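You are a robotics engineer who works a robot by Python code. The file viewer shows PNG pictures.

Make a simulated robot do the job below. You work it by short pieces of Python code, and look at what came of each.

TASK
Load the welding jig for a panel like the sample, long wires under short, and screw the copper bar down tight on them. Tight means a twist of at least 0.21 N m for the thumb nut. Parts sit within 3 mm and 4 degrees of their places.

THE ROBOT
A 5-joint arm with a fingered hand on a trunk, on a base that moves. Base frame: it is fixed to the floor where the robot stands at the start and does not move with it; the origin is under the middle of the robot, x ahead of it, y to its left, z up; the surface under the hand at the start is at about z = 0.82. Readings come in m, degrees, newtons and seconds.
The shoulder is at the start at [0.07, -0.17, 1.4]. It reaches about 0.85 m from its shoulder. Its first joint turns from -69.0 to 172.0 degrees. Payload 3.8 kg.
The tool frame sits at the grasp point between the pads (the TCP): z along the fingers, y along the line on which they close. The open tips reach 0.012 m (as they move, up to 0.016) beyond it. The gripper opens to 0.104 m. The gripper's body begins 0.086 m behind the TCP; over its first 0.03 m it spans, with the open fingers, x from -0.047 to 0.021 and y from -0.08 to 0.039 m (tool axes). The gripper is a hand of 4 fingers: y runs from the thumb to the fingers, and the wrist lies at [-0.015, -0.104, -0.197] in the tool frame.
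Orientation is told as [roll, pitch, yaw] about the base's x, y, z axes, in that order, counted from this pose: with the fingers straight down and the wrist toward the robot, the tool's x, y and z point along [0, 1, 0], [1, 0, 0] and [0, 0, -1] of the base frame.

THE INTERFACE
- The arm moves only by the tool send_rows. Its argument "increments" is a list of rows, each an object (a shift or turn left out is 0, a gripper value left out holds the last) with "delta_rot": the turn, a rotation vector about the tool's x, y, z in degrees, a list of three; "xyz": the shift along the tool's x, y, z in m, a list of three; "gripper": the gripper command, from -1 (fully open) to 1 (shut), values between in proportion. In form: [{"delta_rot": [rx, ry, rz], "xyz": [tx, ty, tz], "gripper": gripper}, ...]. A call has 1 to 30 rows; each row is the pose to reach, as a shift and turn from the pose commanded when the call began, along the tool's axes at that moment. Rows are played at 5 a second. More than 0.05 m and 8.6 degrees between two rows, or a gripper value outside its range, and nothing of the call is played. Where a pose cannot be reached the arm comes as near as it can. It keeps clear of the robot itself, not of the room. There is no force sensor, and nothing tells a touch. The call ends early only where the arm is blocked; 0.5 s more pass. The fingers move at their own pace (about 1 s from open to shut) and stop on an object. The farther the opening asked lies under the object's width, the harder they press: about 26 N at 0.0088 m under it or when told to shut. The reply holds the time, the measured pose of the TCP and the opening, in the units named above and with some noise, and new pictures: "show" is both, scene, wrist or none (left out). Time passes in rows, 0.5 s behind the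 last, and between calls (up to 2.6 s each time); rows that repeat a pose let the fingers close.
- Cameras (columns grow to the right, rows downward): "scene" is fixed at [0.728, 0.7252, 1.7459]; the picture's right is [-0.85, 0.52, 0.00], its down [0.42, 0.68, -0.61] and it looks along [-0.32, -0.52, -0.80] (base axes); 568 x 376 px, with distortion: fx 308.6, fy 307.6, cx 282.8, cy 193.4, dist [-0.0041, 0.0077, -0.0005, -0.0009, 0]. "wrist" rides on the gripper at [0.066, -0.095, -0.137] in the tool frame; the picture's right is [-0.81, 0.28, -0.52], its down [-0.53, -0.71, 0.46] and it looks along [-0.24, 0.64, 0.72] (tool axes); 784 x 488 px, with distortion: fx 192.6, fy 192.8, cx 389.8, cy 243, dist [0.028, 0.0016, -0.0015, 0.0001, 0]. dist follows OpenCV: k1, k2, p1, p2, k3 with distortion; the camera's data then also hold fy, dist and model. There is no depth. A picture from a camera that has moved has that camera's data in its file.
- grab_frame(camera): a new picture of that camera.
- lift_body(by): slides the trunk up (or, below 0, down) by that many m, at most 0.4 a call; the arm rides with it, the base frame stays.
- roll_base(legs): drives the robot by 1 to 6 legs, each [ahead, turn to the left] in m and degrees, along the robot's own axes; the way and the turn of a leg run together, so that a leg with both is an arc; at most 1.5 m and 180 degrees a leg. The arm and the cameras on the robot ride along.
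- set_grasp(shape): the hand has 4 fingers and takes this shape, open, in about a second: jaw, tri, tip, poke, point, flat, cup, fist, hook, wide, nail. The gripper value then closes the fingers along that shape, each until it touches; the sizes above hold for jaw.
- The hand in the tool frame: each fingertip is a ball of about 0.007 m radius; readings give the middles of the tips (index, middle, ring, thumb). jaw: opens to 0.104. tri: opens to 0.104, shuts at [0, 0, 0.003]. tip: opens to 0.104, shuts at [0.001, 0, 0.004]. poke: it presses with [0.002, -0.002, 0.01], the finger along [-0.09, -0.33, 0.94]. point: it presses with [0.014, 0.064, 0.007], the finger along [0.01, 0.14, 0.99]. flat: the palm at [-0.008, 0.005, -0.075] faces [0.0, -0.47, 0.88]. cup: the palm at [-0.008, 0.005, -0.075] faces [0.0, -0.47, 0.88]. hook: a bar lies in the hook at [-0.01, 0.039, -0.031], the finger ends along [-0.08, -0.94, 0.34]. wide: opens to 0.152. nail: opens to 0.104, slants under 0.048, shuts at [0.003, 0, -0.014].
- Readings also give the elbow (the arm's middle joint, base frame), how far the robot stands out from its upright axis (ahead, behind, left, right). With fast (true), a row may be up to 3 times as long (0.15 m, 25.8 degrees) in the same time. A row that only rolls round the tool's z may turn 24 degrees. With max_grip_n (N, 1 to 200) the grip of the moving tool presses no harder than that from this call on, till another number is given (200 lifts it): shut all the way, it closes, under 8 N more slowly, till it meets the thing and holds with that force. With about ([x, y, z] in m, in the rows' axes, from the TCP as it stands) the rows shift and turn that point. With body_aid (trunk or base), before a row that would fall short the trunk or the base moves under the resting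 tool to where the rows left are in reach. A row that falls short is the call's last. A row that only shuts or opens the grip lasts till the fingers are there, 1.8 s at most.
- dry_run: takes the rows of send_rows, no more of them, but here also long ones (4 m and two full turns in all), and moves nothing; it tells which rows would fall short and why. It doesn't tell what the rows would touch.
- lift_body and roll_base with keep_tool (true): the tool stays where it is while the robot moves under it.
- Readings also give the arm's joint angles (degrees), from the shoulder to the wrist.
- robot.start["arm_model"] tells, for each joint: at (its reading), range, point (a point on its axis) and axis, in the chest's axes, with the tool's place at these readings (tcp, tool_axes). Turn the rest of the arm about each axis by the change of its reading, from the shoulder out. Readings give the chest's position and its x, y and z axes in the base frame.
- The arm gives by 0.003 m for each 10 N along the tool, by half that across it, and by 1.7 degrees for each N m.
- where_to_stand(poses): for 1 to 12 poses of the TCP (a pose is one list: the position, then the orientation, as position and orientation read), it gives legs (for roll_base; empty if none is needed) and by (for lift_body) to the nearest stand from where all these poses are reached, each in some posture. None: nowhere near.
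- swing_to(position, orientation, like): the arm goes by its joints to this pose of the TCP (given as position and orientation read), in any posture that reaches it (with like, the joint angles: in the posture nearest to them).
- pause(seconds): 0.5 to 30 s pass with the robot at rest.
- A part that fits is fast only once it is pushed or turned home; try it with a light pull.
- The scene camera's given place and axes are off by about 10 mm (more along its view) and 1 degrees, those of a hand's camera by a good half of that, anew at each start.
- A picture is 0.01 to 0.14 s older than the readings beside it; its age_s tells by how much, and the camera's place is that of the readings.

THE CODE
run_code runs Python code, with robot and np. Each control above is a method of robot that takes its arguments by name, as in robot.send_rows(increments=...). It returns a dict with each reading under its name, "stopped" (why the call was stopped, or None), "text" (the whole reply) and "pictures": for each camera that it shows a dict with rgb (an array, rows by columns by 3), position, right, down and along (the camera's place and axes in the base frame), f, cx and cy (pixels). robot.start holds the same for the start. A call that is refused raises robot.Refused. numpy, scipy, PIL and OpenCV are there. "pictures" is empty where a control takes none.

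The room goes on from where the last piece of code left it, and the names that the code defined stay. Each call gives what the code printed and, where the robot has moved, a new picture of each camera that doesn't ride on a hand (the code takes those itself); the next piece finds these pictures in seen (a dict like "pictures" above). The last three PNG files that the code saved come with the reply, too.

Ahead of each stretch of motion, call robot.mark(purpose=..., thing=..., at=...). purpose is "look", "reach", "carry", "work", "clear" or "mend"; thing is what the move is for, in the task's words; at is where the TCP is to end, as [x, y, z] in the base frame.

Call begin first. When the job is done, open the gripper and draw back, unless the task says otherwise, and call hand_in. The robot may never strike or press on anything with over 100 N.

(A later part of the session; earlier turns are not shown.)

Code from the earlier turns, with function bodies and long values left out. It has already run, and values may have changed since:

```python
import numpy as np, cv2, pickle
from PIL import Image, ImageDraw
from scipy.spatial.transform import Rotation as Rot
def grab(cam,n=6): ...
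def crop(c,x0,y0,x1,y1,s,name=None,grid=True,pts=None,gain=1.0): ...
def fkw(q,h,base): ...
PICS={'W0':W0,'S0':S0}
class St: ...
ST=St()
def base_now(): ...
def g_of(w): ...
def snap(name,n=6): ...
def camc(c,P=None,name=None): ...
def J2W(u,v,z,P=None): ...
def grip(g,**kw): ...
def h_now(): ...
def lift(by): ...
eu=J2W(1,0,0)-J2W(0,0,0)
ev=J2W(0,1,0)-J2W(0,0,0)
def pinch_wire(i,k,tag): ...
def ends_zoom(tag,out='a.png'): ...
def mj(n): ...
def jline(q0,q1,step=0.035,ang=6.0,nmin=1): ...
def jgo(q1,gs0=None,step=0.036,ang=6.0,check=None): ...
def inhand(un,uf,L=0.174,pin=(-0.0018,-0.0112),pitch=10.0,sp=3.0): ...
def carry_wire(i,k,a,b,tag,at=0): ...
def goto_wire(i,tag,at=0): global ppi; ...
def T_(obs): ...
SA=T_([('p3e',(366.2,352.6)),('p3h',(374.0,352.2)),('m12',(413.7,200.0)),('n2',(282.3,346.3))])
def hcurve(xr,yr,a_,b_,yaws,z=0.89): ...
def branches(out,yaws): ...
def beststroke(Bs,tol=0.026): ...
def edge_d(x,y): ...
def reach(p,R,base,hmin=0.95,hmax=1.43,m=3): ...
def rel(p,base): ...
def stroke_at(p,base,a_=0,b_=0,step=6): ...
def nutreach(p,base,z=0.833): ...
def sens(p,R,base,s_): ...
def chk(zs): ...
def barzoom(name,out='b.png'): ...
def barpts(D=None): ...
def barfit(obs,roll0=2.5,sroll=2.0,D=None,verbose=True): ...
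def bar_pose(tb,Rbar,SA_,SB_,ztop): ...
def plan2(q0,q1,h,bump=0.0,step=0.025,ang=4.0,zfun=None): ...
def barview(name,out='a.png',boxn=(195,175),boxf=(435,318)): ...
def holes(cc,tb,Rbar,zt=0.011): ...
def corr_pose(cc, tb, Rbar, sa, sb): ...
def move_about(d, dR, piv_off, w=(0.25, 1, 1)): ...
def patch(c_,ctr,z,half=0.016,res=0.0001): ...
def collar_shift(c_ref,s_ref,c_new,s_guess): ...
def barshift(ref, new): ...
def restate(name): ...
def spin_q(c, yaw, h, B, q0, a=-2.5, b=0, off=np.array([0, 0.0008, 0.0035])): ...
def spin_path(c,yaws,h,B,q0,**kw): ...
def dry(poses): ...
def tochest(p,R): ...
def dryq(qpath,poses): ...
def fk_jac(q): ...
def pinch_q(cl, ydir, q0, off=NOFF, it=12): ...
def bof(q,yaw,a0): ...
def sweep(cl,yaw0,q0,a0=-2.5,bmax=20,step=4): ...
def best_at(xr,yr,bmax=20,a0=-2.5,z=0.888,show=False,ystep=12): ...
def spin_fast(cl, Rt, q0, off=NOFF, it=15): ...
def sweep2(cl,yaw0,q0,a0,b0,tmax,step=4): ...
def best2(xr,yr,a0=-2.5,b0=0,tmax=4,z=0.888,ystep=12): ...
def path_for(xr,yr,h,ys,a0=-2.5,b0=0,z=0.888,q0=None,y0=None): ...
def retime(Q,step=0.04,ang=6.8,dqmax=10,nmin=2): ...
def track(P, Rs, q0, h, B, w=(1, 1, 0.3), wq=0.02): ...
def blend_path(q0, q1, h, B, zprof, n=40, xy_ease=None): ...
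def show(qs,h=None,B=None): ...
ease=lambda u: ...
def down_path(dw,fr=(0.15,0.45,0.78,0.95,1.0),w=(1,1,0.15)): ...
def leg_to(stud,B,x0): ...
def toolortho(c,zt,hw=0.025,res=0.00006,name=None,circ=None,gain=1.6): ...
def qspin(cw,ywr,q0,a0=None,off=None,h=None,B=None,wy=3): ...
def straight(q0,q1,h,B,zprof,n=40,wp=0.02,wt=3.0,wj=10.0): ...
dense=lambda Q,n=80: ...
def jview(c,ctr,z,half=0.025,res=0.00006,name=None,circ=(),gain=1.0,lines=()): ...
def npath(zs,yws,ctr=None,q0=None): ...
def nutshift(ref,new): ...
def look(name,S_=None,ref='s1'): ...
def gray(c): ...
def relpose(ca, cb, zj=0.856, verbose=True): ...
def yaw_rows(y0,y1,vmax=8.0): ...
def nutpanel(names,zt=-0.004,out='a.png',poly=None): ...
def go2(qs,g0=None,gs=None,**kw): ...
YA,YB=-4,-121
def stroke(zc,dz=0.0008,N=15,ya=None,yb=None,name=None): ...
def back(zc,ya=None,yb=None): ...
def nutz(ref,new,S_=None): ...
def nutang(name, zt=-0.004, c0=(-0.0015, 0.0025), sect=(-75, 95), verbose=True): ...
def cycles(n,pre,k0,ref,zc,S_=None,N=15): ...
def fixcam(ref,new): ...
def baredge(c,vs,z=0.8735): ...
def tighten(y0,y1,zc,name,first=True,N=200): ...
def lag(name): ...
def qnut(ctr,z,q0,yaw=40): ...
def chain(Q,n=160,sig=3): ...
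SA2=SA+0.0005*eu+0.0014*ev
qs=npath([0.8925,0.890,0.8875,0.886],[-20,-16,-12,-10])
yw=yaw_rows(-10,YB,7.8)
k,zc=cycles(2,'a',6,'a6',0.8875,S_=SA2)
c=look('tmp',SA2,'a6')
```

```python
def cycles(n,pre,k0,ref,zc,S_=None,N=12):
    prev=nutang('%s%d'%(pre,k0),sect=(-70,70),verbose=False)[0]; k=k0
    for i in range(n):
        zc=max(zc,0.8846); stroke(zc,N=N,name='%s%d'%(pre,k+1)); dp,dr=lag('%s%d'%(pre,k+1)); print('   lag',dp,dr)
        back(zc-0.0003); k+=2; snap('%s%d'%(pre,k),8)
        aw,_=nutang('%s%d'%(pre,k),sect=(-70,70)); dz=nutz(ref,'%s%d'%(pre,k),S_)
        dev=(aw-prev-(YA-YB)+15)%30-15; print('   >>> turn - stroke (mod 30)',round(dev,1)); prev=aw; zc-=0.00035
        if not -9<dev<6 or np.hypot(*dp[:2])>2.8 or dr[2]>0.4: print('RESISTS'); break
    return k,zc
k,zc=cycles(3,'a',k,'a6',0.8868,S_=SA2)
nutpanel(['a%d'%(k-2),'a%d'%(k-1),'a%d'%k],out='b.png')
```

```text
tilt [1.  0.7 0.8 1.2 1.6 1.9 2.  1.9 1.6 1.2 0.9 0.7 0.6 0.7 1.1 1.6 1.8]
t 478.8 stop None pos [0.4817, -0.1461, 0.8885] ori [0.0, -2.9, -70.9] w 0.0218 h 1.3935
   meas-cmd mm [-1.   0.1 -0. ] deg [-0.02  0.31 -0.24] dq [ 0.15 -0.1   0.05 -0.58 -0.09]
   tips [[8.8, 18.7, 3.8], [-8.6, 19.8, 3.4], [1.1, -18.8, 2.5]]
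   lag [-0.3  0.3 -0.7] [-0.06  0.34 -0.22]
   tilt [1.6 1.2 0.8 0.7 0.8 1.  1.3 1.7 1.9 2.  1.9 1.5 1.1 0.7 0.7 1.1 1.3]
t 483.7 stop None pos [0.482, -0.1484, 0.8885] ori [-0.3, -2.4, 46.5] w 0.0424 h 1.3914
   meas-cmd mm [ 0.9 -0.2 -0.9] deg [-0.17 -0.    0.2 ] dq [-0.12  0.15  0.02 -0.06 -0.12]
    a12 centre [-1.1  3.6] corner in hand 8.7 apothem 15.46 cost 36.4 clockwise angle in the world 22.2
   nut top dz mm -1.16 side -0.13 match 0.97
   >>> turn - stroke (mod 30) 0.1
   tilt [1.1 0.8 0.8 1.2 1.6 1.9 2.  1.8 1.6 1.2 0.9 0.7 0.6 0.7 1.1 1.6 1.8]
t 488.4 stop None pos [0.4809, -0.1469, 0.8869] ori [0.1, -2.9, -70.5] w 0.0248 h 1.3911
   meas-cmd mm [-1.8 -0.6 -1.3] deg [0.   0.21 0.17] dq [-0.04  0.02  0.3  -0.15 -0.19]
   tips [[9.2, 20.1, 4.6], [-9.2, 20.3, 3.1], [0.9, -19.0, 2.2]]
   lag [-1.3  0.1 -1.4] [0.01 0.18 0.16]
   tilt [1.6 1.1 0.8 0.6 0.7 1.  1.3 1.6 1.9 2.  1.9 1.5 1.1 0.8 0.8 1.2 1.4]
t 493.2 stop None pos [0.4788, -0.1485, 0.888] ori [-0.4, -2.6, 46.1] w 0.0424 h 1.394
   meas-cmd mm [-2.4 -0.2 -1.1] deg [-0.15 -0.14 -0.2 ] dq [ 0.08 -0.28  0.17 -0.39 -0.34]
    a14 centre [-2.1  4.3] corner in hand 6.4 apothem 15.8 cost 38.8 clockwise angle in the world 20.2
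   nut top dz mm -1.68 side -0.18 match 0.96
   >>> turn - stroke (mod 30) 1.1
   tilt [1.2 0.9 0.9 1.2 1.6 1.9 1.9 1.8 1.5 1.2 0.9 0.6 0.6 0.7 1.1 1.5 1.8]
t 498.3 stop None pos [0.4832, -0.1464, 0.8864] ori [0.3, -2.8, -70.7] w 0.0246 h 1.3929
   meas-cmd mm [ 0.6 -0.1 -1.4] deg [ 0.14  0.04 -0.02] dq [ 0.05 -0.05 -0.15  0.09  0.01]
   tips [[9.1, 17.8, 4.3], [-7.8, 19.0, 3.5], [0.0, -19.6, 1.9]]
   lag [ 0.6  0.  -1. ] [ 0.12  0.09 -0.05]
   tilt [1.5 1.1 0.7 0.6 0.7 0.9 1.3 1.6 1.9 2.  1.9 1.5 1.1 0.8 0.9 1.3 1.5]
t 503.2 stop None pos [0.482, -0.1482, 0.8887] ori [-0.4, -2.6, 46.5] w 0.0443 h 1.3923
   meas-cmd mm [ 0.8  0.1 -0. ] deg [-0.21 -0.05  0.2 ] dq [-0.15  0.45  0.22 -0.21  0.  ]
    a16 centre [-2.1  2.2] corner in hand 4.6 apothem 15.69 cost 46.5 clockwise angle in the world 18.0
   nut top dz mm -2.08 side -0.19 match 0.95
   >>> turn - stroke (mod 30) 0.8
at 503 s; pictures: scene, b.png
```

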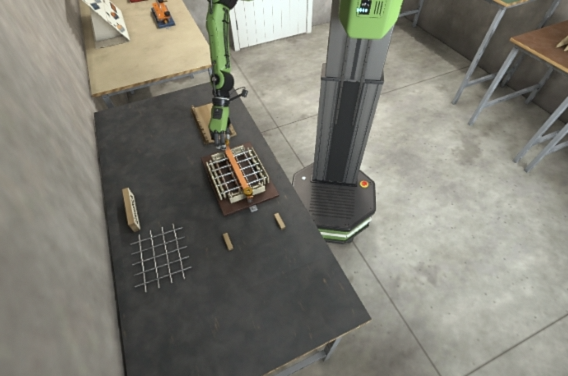

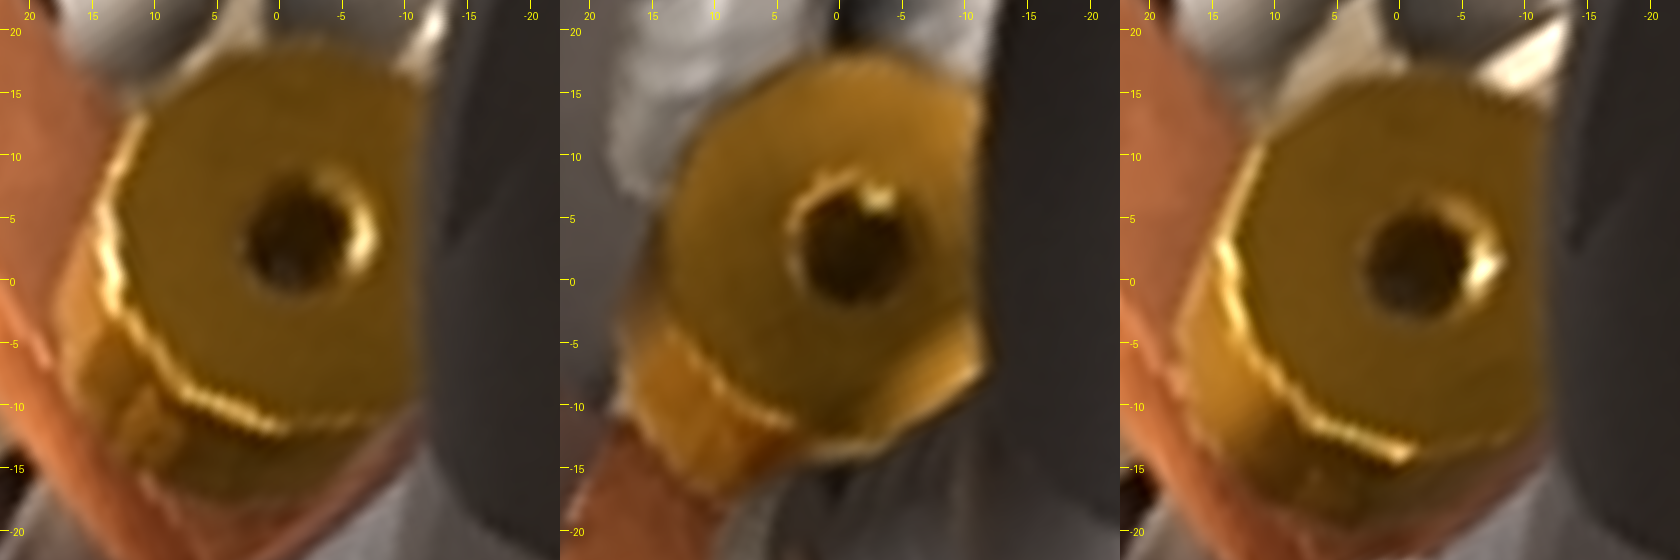

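```python
def cycles(n,pre,k0,ref,zc,S_=None,N=12):
    prev=nutang('%s%d'%(pre,k0),sect=(-70,70),verbose=False)[0]; k=k0
    for i in range(n):
        zc=max(zc,0.8852); stroke(zc,dz=0.0004,N=N,name='%s%d'%(pre,k+1)); dp,dr=lag('%s%d'%(pre,k+1)); print('   lag',dp,dr)
        back(zc-0.0003); k+=2; snap('%s%d'%(pre,k),8)
        aw,_=nutang('%s%d'%(pre,k),sect=(-70,70)); dz=nutz(ref,'%s%d'%(pre,k),S_)
        dev=(aw-prev-(YA-YB)+15)%30-15; print('   >>> turn - stroke (mod 30)',round(dev,1)); prev=aw; zc-=0.00035
        if not -9<dev<6 or np.hypot(*dp[:2])>2.8 or dr[2]>0.4: print('RESISTS'); break
    return k,zc
k,zc=cycles(4,'a',k,'a6',0.8859,S_=SA2)
nutpanel(['a%d'%(k-2),'a%d'%(k-1),'a%d'%k],out='b.png')
```

```text
tilt [1.2 0.9 0.9 1.2 1.6 1.9 2.  1.8 1.5 1.2 0.9 0.6 0.6 0.7 1.1 1.5 1.8]
t 508.0 stop None pos [0.4846, -0.1465, 0.8882] ori [0.3, -3.1, -71.0] w 0.0255 h 1.3923
   meas-cmd mm [ 1.9 -0.3  0.2] deg [-0.15 -0.06 -0.32] dq [ 0.14  0.15  0.11 -0.35  0.21]
   tips [[8.8, 18.6, 4.8], [-9.5, 19.7, 3.7], [-0.6, -20.0, 2.2]]
   lag [ 1.7 -0.  -0.3] [-0.15 -0.05 -0.32]
   tilt [1.5 1.1 0.7 0.6 0.7 0.9 1.3 1.6 1.9 2.  1.9 1.5 1.1 0.8 0.9 1.3 1.6]
t 513.1 stop None pos [0.482, -0.1482, 0.8879] ori [0.0, -2.5, 46.2] w 0.0422 h 1.3907
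   meas-cmd mm [ 0.8  0.1 -0.6] deg [-0.02  0.33 -0.08] dq [-0.28  0.63  0.13 -0.11  0.79]
    a18 centre [-0.4  1.9] corner in hand 24.9 apothem 15.18 cost 47.0 clockwise angle in the world 8.7
   nut top dz mm -2.65 side -0.14 match 0.97
   >>> turn - stroke (mod 30) -6.4
   tilt [1.3 0.9 0.9 1.2 1.6 1.9 1.9 1.8 1.5 1.2 0.8 0.6 0.5 0.7 1.1 1.5 1.7]
t 517.8 stop None pos [0.4828, -0.1479, 0.8876] ori [0.4, -3.0, -70.8] w 0.0243 h 1.3922
   meas-cmd mm [ 0.1 -1.6 -0.1] deg [-0.04 -0.13 -0.11] dq [-0.05  0.06  0.25 -0.31  0.21]
   tips [[8.9, 19.3, 4.5], [-9.1, 19.7, 3.4], [2.2, -20.2, 2.8]]
   lag [ 0.2 -0.9 -0.5] [-0.05 -0.11 -0.12]
   tilt [1.5 1.  0.7 0.6 0.6 0.9 1.2 1.6 1.8 1.9 1.8 1.5 1.2 0.9 0.9 1.4 1.6]
t 522.7 stop None pos [0.482, -0.1484, 0.8874] ori [-0.3, -2.7, 46.5] w 0.0433 h 1.3915
   meas-cmd mm [ 0.9 -0.1 -0.8] deg [-0.13  0.04  0.21] dq [-0.17  0.5   0.07 -0.03  0.17]
    a20 centre [-0.2  1.7] corner in hand 24.4 apothem 14.8 cost 44.5 clockwise angle in the world 7.8
   nut top dz mm -3.1 side -0.06 match 0.98
   >>> turn - stroke (mod 30) 2.2
   tilt [1.4 1.  0.9 1.2 1.6 1.9 1.9 1.8 1.5 1.1 0.8 0.6 0.5 0.6 1.  1.5 1.7]
t 527.4 stop None pos [0.4823, -0.1477, 0.887] ori [0.2, -3.1, -70.9] w 0.0253 h 1.3915
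   meas-cmd mm [-0.3 -1.4 -0.3] deg [-0.22  0.01 -0.22] dq [ 0.04  0.09  0.21 -0.37  0.11]
   tips [[8.9, 18.3, 4.4], [-10.0, 19.1, 3.3], [2.5, -20.0, 1.6]]
   lag [-0.1 -0.9 -0.4] [-0.18  0.03 -0.22]
   tilt [1.5 1.  0.7 0.5 0.6 0.9 1.2 1.5 1.8 1.9 1.8 1.6 1.2 0.9 1.  1.4 1.7]
t 532.3 stop None pos [0.4814, -0.1483, 0.8872] ori [-0.3, -2.8, 46.2] w 0.0428 h 1.3915
   meas-cmd mm [ 0.3 -0.  -0.6] deg [-0.11  0.05 -0.09] dq [-0.28  0.57  0.24 -0.27  0.56]
    a22 centre [-0.7  2.5] corner in hand 18.7 apothem 15.07 cost 46.9 clockwise angle in the world 2.5
   nut top dz mm -3.57 side -0.2 match 0.98
   >>> turn - stroke (mod 30) -2.3
   tilt [1.4 1.  1.  1.2 1.6 1.9 1.9 1.8 1.5 1.1 0.8 0.6 0.5 0.6 1.  1.5 1.7]
t 537.0 stop None pos [0.482, -0.1465, 0.8872] ori [0.4, -3.1, -70.9] w 0.0217 h 1.391
   meas-cmd mm [-0.6 -0.2 -0.1] deg [-0.15 -0.18 -0.21] dq [ 0.02  0.09  0.22 -0.36  0.12]
   tips [[9.0, 17.2, 4.5], [-8.1, 18.7, 3.8], [-0.6, -20.2, 3.0]]
   lag [-0.1  0.1 -0.4] [-0.15 -0.08 -0.19]
   tilt [1.5 1.  0.7 0.5 0.6 0.9 1.2 1.6 1.8 1.9 1.9 1.6 1.2 0.9 1.  1.4 1.7]
t 541.9 stop None pos [0.481, -0.149, 0.8872] ori [-0.3, -3.0, 46.4] w 0.0437 h 1.3946
   meas-cmd mm [-0.2 -0.8 -0.7] deg [ 0.04 -0.09  0.11] dq [ 0.12 -0.34 -0.16  0.23 -0.35]
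    a24 centre [-0.4  2.4] corner in hand 12.6 apothem 15.0 cost 45.4 clockwise angle in the world 26.2
   nut top dz mm -3.77 side -0.36 match 0.97
   >>> turn - stroke (mod 30) -3.3
at 542 s; pictures: scene, b.png
```

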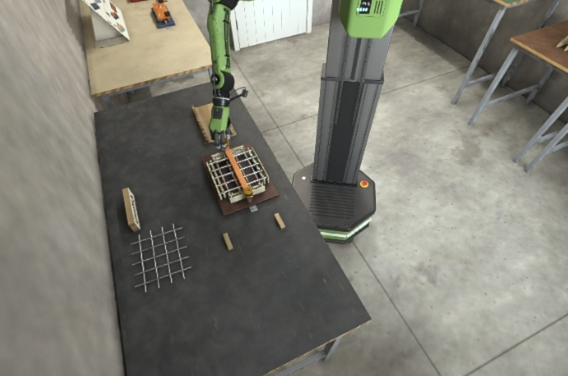

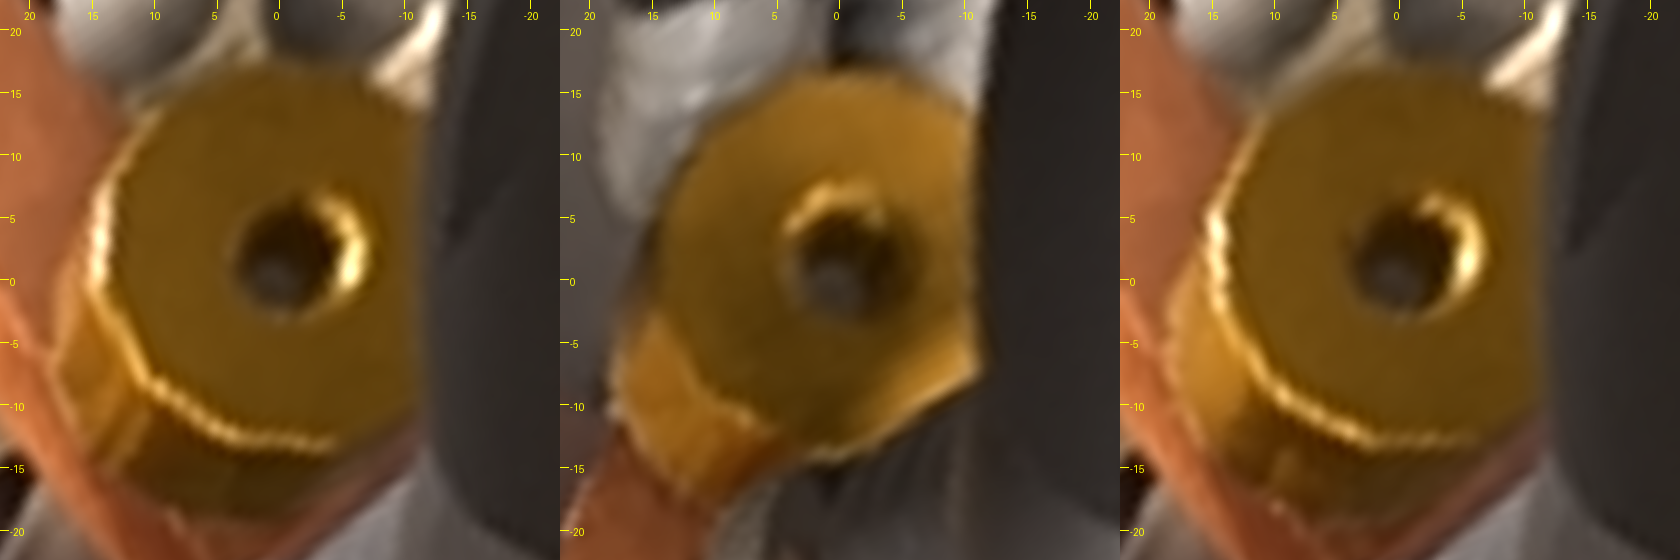

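```python
k,zc=cycles(2,'a',k,'a6',0.8852,S_=SA2,N=10)
nutpanel(['a%d'%(k-2),'a%d'%(k-1),'a%d'%k],out='b.png')
```

```text
tilt [1.4 1.  1.  1.2 1.6 1.9 1.9 1.8 1.5 1.1 0.8 0.6 0.5 0.6 1.  1.5 1.7]
t 546.8 stop None pos [0.482, -0.1459, 0.8878] ori [0.4, -2.8, -70.8] w 0.0263 h 1.392
   meas-cmd mm [-0.7  0.3  0.5] deg [ 0.13 -0.08 -0.11] dq [ 0.02  0.09  0.32 -0.36  0.02]
   tips [[8.8, 18.8, 4.2], [-9.7, 20.4, 4.4], [-0.3, -20.0, 2.3]]
   lag [-0.2  0.4 -0.3] [ 0.07 -0.06 -0.09]
   tilt [1.5 1.  0.7 0.5 0.6 0.9 1.2 1.6 1.8 1.9 1.9 1.6 1.2 0.9 1.  1.4 1.7]
t 551.6 stop None pos [0.4818, -0.1471, 0.8885] ori [-0.1, -2.8, 46.5] w 0.0429 h 1.3913
   meas-cmd mm [0.7 1.2 0.7] deg [0.03 0.19 0.22] dq [-0.18  0.66  0.04  0.23  0.55]
    a26 centre [-0.6  0.7] corner in hand 7.6 apothem 15.06 cost 52.5 clockwise angle in the world 21.1
   nut top dz mm -4.14 side -0.15 match 0.93
   >>> turn - stroke (mod 30) -2.1
   tilt [1.4 1.  1.  1.2 1.6 1.9 1.9 1.8 1.5 1.2 0.8 0.6 0.5 0.6 1.  1.5 1.7]
t 556.4 stop None pos [0.4827, -0.1466, 0.8862] ori [0.3, -3.0, -70.8] w 0.0241 h 1.3914
   meas-cmd mm [ 0.1 -0.3 -1.1] deg [-0.09 -0.05 -0.12] dq [ 0.01  0.08  0.12 -0.26  0.12]
   tips [[7.8, 17.6, 3.7], [-8.5, 20.2, 4.1], [0.1, -19.8, 3.2]]
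   lag [ 0.4 -0.2 -1.2] [-0.1  -0.01 -0.12]
   tilt [1.5 1.  0.7 0.5 0.6 0.9 1.2 1.6 1.8 2.  1.9 1.6 1.2 0.9 1.  1.4 1.7]
t 561.3 stop None pos [0.4799, -0.147, 0.8872] ori [-0.2, -3.0, 46.5] w 0.0422 h 1.3945
   meas-cmd mm [-1.2  1.2 -0.7] deg [ 0.1  -0.02  0.21] dq [ 0.12 -0.25 -0.06  0.13 -0.46]
    a28 centre [-0.7  1.5] corner in hand 5.1 apothem 14.98 cost 50.9 clockwise angle in the world 18.6
   nut top dz mm -4.45 side -0.35 match 0.94
   >>> turn - stroke (mod 30) 0.5
at 561 s; pictures: scene, b.png
```

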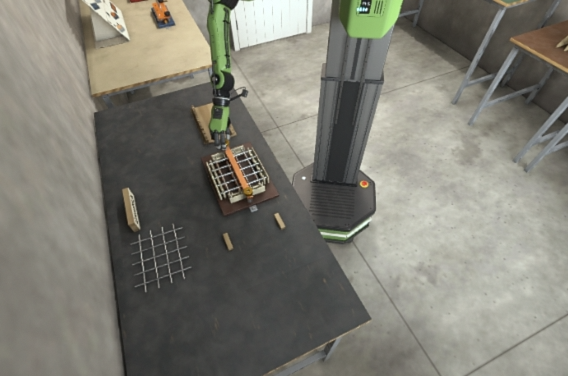

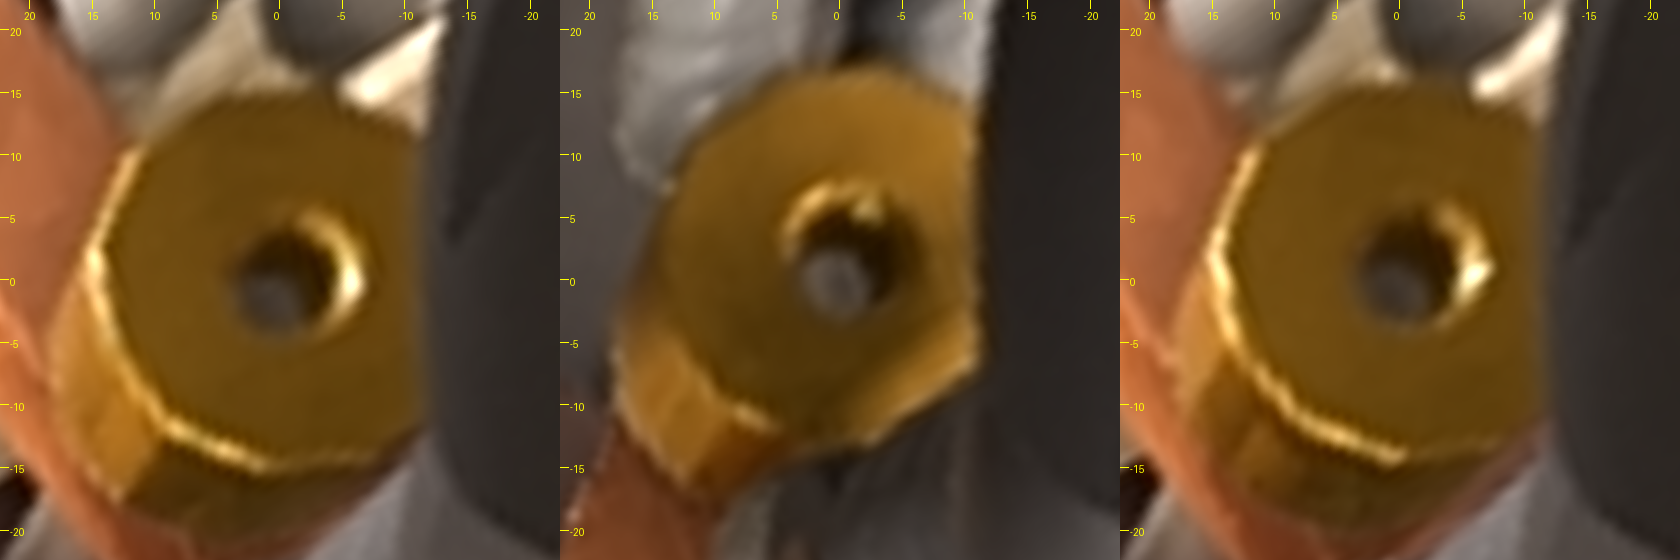

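```python
def firm(y0,pre,zc=0.8848,parts=(-43,-82,-121),stop=0.55):
    first=True
    for i,y1 in enumerate(parts):
        yw=yaw_rows(y0,y1,7.0); r=go2(npath(np.full(len(yw),zc),yw),g0=1 if first else None,max_grip_n=200); first=False; y0=y1
        n_='%s_%d'%(pre,i); snap(n_,10); dp,dr=lag(n_); print('   tips',np.round(np.array(r['fingertips'])[[0,1,3]]*1000,1).tolist(),'lag',dp,dr); nutang(n_,sect=(-55,40))
        if dr[2]>stop or r['fingertips'][3][0]<-0.003 or np.hypot(*dp[:2])>2.8: print('RESISTS at',y1); break
    return y0,n_
ycur,n_=firm(YA,'f1'); nutpanel(['a28','f1_0',n_],out='b.png')
```

```text
tilt [1.5 1.1 0.9 1.1 1.3 1.6 1.8 1.9]
t 564.3 stop None pos [0.4804, -0.1469, 0.8868] ori [0.2, -3.0, 7.3] w 0.0202 h 1.3945
   meas-cmd mm [-0.7  0.3 -1. ] deg [ 0.02  0.06 -0.01] dq [-0.05 -0.04 -0.18  0.19  0.08]
   tips [[10.1, 16.5, 4.5], [-9.5, 19.1, 4.4], [-0.5, -19.2, 3.6]] lag [-0.3  1.  -0.9] [ 0.04  0.1  -0.05]
    f1_0 centre [-0.3  2.4] corner in hand 3.0 apothem 15.76 cost 26.7 clockwise angle in the world 25.7
   tilt [1.9 1.9 1.9 1.7 1.4 1.1 0.9 0.9]
t 566.2 stop None pos [0.4823, -0.1473, 0.8865] ori [0.1, -1.9, -31.6] w 0.0207 h 1.3945
   meas-cmd mm [ 0.6 -0.8 -1.3] deg [0.19 0.06 0.1 ] dq [-0.04 -0.1  -0.09  0.19 -0.06]
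   tips [[9.2, 18.7, 3.7], [-9.5, 19.1, 4.4], [-0.6, -18.8, 2.3]] lag [ 0.7 -0.3 -1.6] [0.16 0.08 0.09]
    f1_1 centre [-0.4  2.1] corner in hand 9.5 apothem 15.53 cost 43.7 clockwise angle in the world 11.1
   tilt [0.8 0.6 0.5 0.6 0.8 1.2 1.6 1.8]
t 568.1 stop None pos [0.4838, -0.1464, 0.8878] ori [0.1, -2.9, -70.5] w 0.0202 h 1.3939
   meas-cmd mm [ 1.1 -0.2  0.1] deg [-0.04  0.19  0.17] dq [ 0.11  0.05 -0.23  0.2  -0.27]
   tips [[9.0, 17.1, 3.9], [-9.5, 19.1, 4.4], [-2.7, -18.9, 1.9]] lag [ 1.7 -0.  -0.8] [-0.03  0.16  0.2 ]
    f1_2 centre [ 1.7 -3.6] corner in hand 4.4 apothem 9.0 cost 28.3 clockwise angle in the world 14.8
at 568 s; pictures: scene, b.png
```

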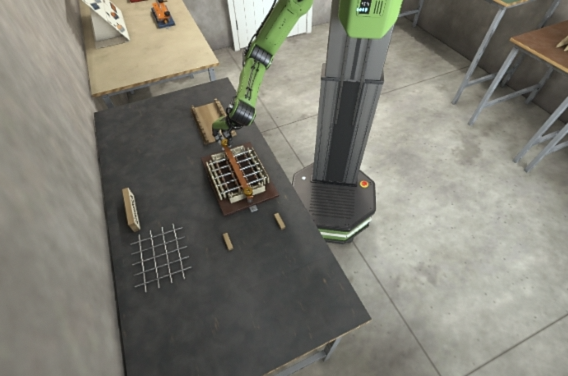

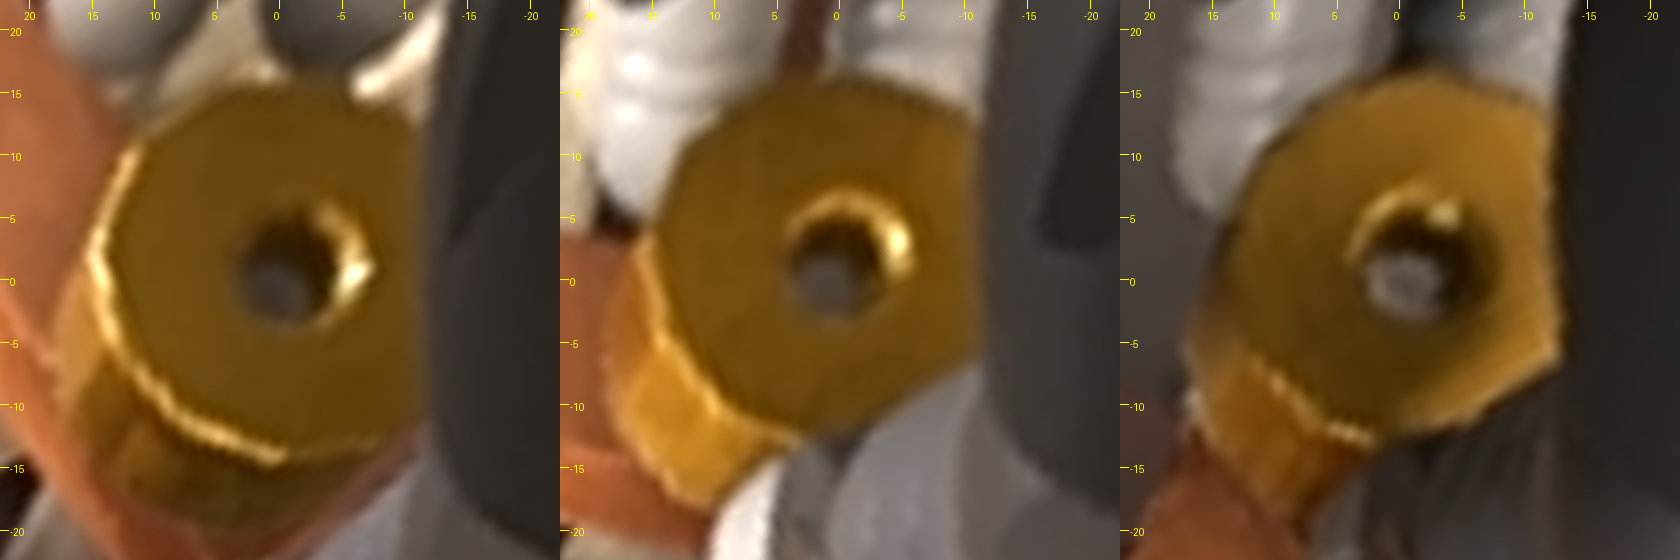

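```python
back(0.885,ya=-20); snap('f2',10); print(lag('f2')); nutang('f2',sect=(-70,70))
tighten(-20,-46,0.8848,'f3'); print(lag('f3'))
nutpanel(['f2','f3'],out='b.png')
```

```text
tilt [1.5 1.  0.7 0.5 0.6 0.9 1.2 1.6 1.8 2.  1.9 1.6 1.2 1.  0.9]
t 572.7 stop None pos [0.4824, -0.1487, 0.8886] ori [0.1, -2.1, 30.4] w 0.0434 h 1.3933
   meas-cmd mm [ 1.3 -0.8  0.6] deg [-0.02  0.02  0.09] dq [ 0.08 -0.1  -0.15  0.12 -0.32]
(array([ 1.2, -0.2, -0.1]), array([-0.04, -0.03,  0.12]))
    f2 centre [-0.   1.8] corner in hand 13.3 apothem 15.36 cost 40.3 clockwise angle in the world 12.9
   tilt [1.  1.1 1.3 1.5 1.7 1.8 1.9 1.9]
t 575.7 stop None pos [0.4828, -0.1464, 0.8878] ori [0.2, -3.1, 4.6] w 0.0202 h 1.3941
   meas-cmd mm [1.7 0.8 0.1] deg [0.06 0.01 0.3 ] dq [-0.07  0.01 -0.15  0.39 -0.11]
   tips [[10.1, 16.9, 4.0], [-8.0, 20.0, 3.5], [-4.3, -20.0, 2.1]]
    f3 centre [-0.2  2.4] corner in hand 26.0 apothem 15.04 cost 27.7 clockwise angle in the world 21.3
(array([ 1.4,  0.9, -0.2]), array([0.04, 0.07, 0.32]))
at 576 s; pictures: scene, b.png
```

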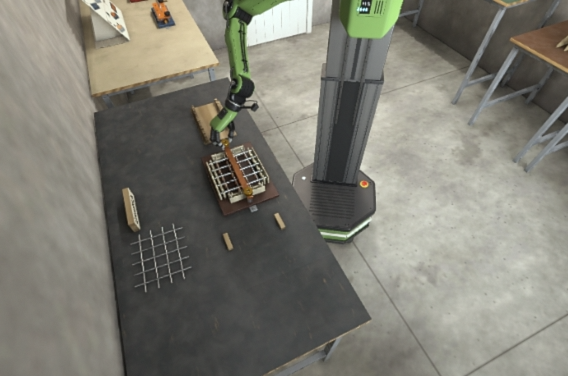

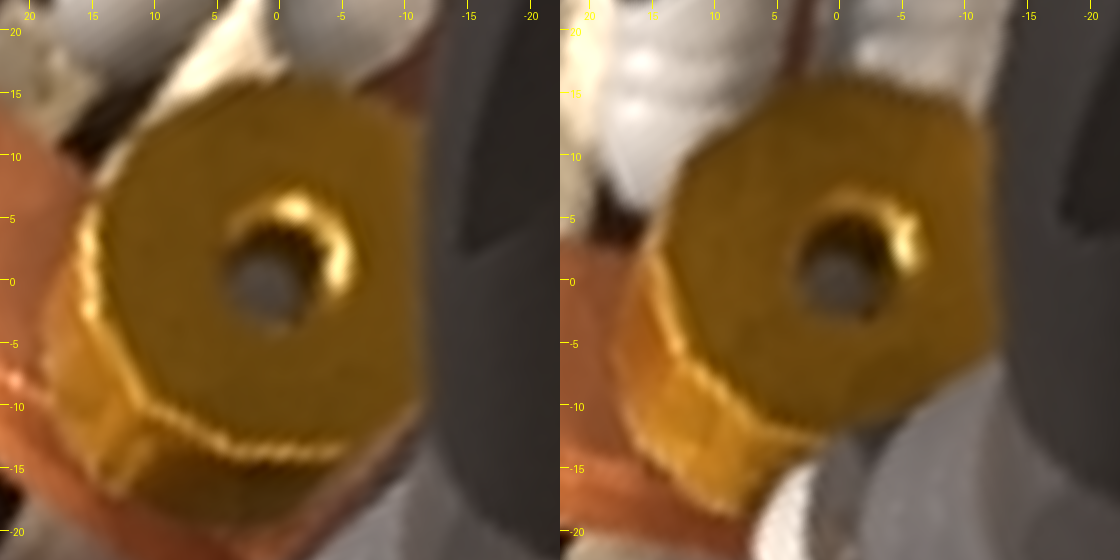

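```python
tighten(-46,-60,0.8848,'f4',first=False); print(lag('f4'))
nutpanel(['f3','f4'],out='b.png')
```

```text
tilt [1.9 1.9 1.8 1.8]
t 576.9 stop None pos [0.4827, -0.146, 0.8876] ori [0.2, -2.9, -8.8] w 0.0204 h 1.3941
   meas-cmd mm [ 1.4  0.9 -0.1] deg [0.23 0.04 0.91] dq [-0.51  0.31 -0.04  1.08 -0.09]
   tips [[9.7, 17.6, 3.3], [-9.0, 20.5, 4.4], [-2.7, -17.4, 1.5]]
    f4 centre [0.2 2.9] corner in hand 24.3 apothem 14.87 cost 29.5 clockwise angle in the world 3.0
(array([ 1.2,  1.1, -0.5]), array([0.22, 0.02, 0.95]))
at 577 s; pictures: scene, b.png
```

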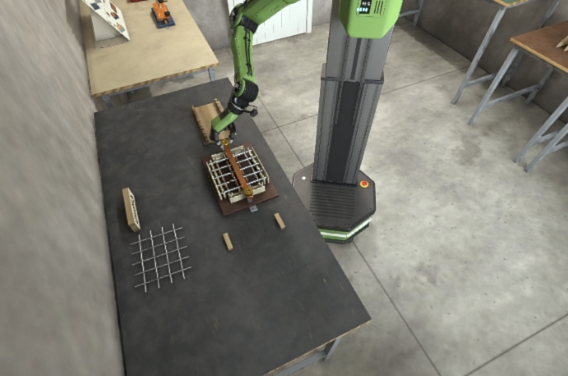

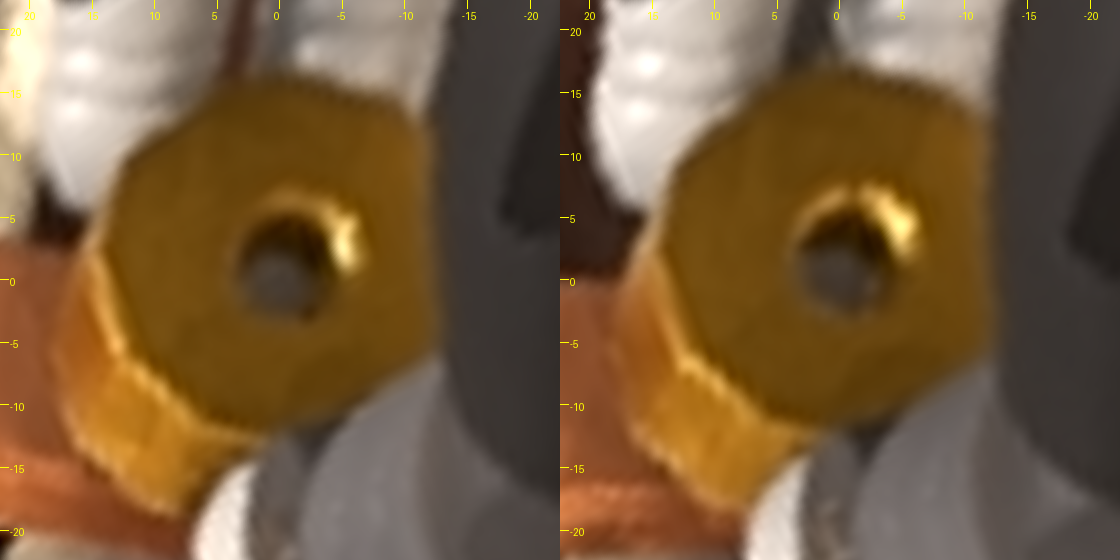

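```python
robot.mark(purpose='clear',thing='second thumb nut',at=[0.47,-0.15,0.98])
grip(g_of(0.052)); snap('f5',10); print(lag('f5')); nutang('f5',sect=(-55,40))
ca=camc(PICS['f4']); p,R=relpose(ca,camc(PICS['f5'])); print('spring-back',np.round((p-ca['tool'][0])*1000,1),np.round(Rot.from_matrix(R@ca['tool'][1].T).as_rotvec(degrees=True),2))
nutpanel(['f4','f5'],out='b.png'); crop(PICS['f5'],0,0,784,488,1.8,'a.png')
B=base_now(); h_=h_now(); p0,R0c=fkw(ST.q,h_,B)
fr=[0.04,0.14,0.32,0.55,0.78,0.93,1.0]
P_=[p0+[0,0,0.06*f] for f in fr]
qs=track(P_,[R0c]*len(fr),ST.q,h_,B,w=(1,1,0.1),wq=0.002)[1:]; show(qs)
```

```text
t 578.8 stop None pos [0.4828, -0.1469, 0.8879] ori [0.2, -3.0, -9.5] w 0.0526 h 1.3939
   meas-cmd mm [1.5 0.  0.1] deg [ 0.21 -0.06  0.21] dq [-0.31  0.21  0.06  0.48  0.21]
   tips [[0.0085, 0.0331, 0.0044], [-0.0091, 0.0334, 0.0036], [-0.0248, -0.0066, -0.0555], [-0.0014, -0.0341, 0.0029]]
(array([1.3, 0.5, 0.2]), array([ 0.19, -0.01,  0.21]))
    f5 centre [1.2 1.8] corner in hand 26.7 apothem 14.28 cost 30.4 clockwise angle in the world 6.2
   n 275 picture - reading mm [-0.2 -0.4 -0.2] deg [0.03 0.02 0.01] rms 0.1 -> TCP [ 0.4824 -0.1468  0.8877]
spring-back [-0.1 -1.   0.5] [-0.   -0.01 -0.73]
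   [ 0.4813 -0.1469  0.8902] [ -0.   -3.1 -10.1] [-32.4  49.7 110.  -67.3  92.1]
   [ 0.4813 -0.1469  0.8961] [ -0.   -3.5 -11. ] [-32.7  50.4 111.2 -68.9  93.4]
   [ 0.4813 -0.1469  0.9069] [  0.   -4.3 -10.4] [-34.1  52.6 113.2 -69.7  95.3]
   [ 0.4813 -0.1469  0.9208] [ 0.2 -3.7  6. ] [-45.8  67.  114.6 -54.1 100.6]
   [ 0.4813 -0.1469  0.9346] [ 0.2 -3.3  6.5] [-50.9  75.3 116.8 -54.2 109.7]
   [ 0.4813 -0.1469  0.9436] [ 0.2 -3.1  5.3] [-55.1  82.2 118.4 -55.6 118.7]
   [ 0.4813 -0.1469  0.9478] [ 0.2 -2.9  4. ] [-58.6  87.6 119.1 -56.7 126. ]
at 579 s; pictures: scene, b.png, a.png
```

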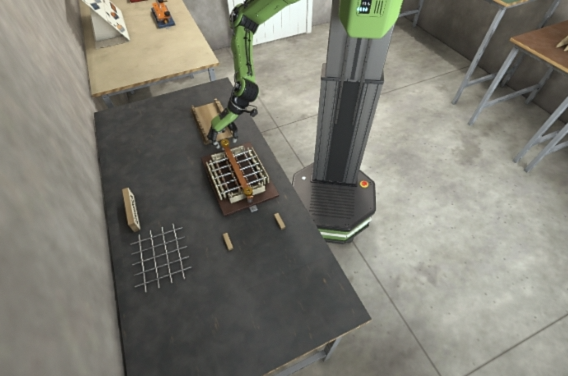

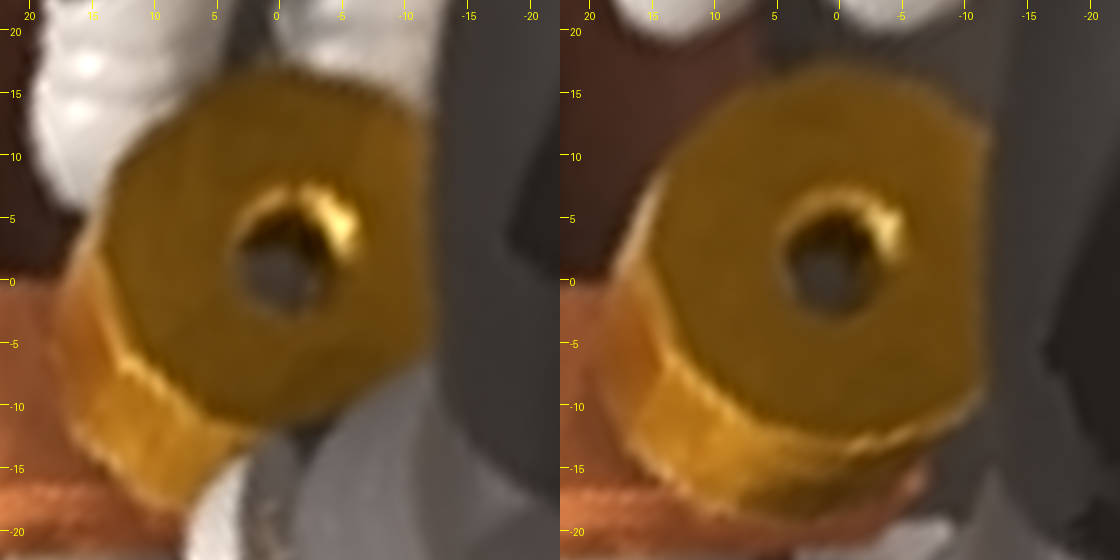

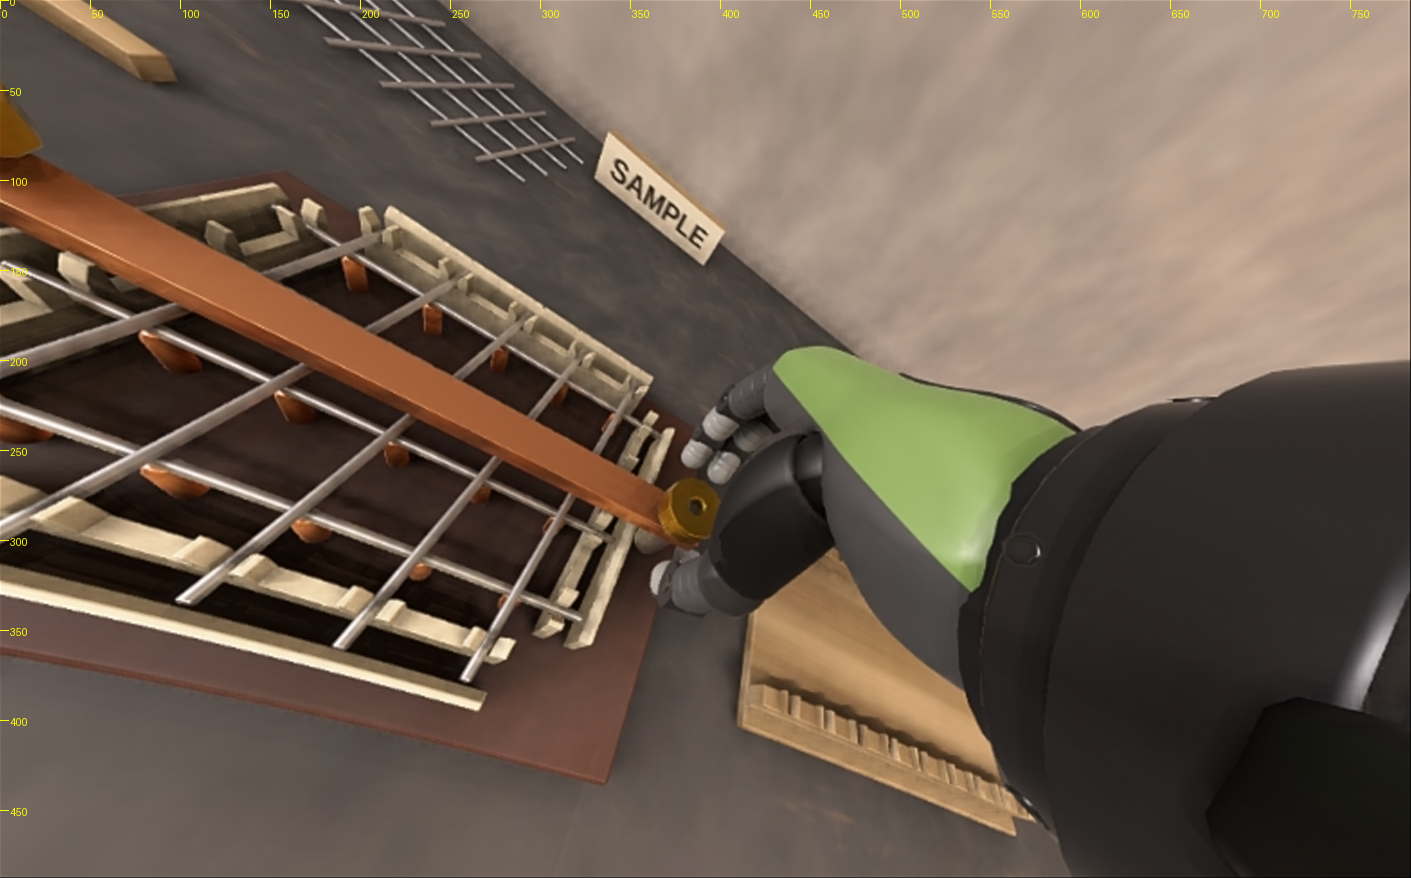

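```python
lift(0.085)
B=base_now(); h_=h_now(); p0,R0c=fkw(ST.q,h_,B)
tgt=p0+np.array([-0.075,0.02,0.03]); robot.mark(purpose='clear',thing='welding jig',at=[float(v) for v in tgt])
Qp=track([p0+(tgt-p0)*f for f in np.linspace(0,1,13)[1:]],[R0c]*12,ST.q,h_,B,w=(0.3,0.3,0.3),wq=0.3)
qs=retime(dense(Qp),step=0.02,ang=4); show(qs)
```

```text
t 580.3 stop None pos [0.4808, -0.1482, 0.9718] ori [0.2, -3.1, -9.5] w 0.0526 h 1.4763
   meas-cmd mm [-0.5 -1.3 -0.1] deg [ 0.2  -0.16  0.21] dq [-0.71  0.71  0.46  0.18  0.81]
   [ 0.4772 -0.1458  0.9736] [-0.1 -2.8 -9.4] [-32.9  49.6 110.5 -67.1  91.7]
   [ 0.4672 -0.1432  0.9776] [-0.  -2.3 -9.2] [-33.9  49.7 112.7 -68.4  92.2]
   [ 0.4514 -0.1389  0.9839] [ 0.1 -1.6 -9. ] [-35.4  49.8 116.1 -70.6  93. ]
   [ 0.4355 -0.1347  0.9902] [ 0.3 -0.7 -9. ] [-36.7  49.6 119.4 -72.9  93.7]
   [ 0.4197 -0.1305  0.9966] [ 0.6  0.1 -9. ] [-37.8  49.3 122.6 -75.1  94.1]
   [ 0.41   -0.1279  1.0005] [ 0.7  0.7 -8.9] [-38.5  49.  124.6 -76.4  94.3]
   [ 0.4063 -0.1269  1.0019] [ 0.8  0.9 -8.9] [-38.7  48.8 125.3 -76.9  94.3]
at 580 s; pictures: scene
```

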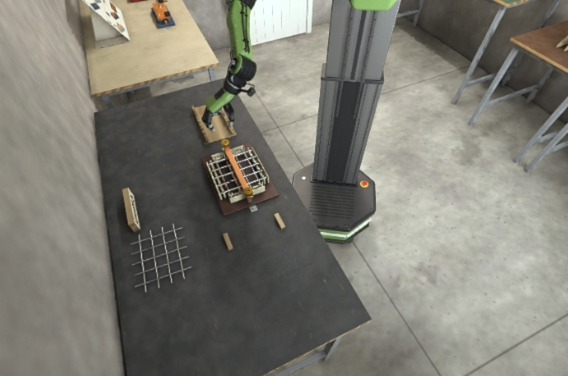

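```python
go2(qs,gs=[-1]+[None]*(len(qs)-1))
c=camc(snap('end',10)); crop(c,0,60,500,440,2.8,'a.png')
jview(c,J2W(0,0,0.86),0.8595,half=0.165,res=0.00028,name='b.png')
s=grab('scene',10); s0=robot.start['pictures']['scene']
I=Image.new('RGB',(1500,900)); I.paste(crop(s0,90,80,340,380,3,grid=False),(0,0)); I.paste(crop(s,90,80,340,380,3,grid=False),(750,0)); I.save('c.png')
```

```text
t 582.2 stop None pos [0.4053, -0.1283, 1.0013] ori [0.5, 0.7, -9.1] w 0.0972 h 1.4763
   meas-cmd mm [-1.  -1.4 -0.5] deg [-0.29 -0.2  -0.19] dq [-0.12  0.26  0.34 -0.61  0.18]
at 588 s; pictures: scene, a.png, b.png, c.png
```

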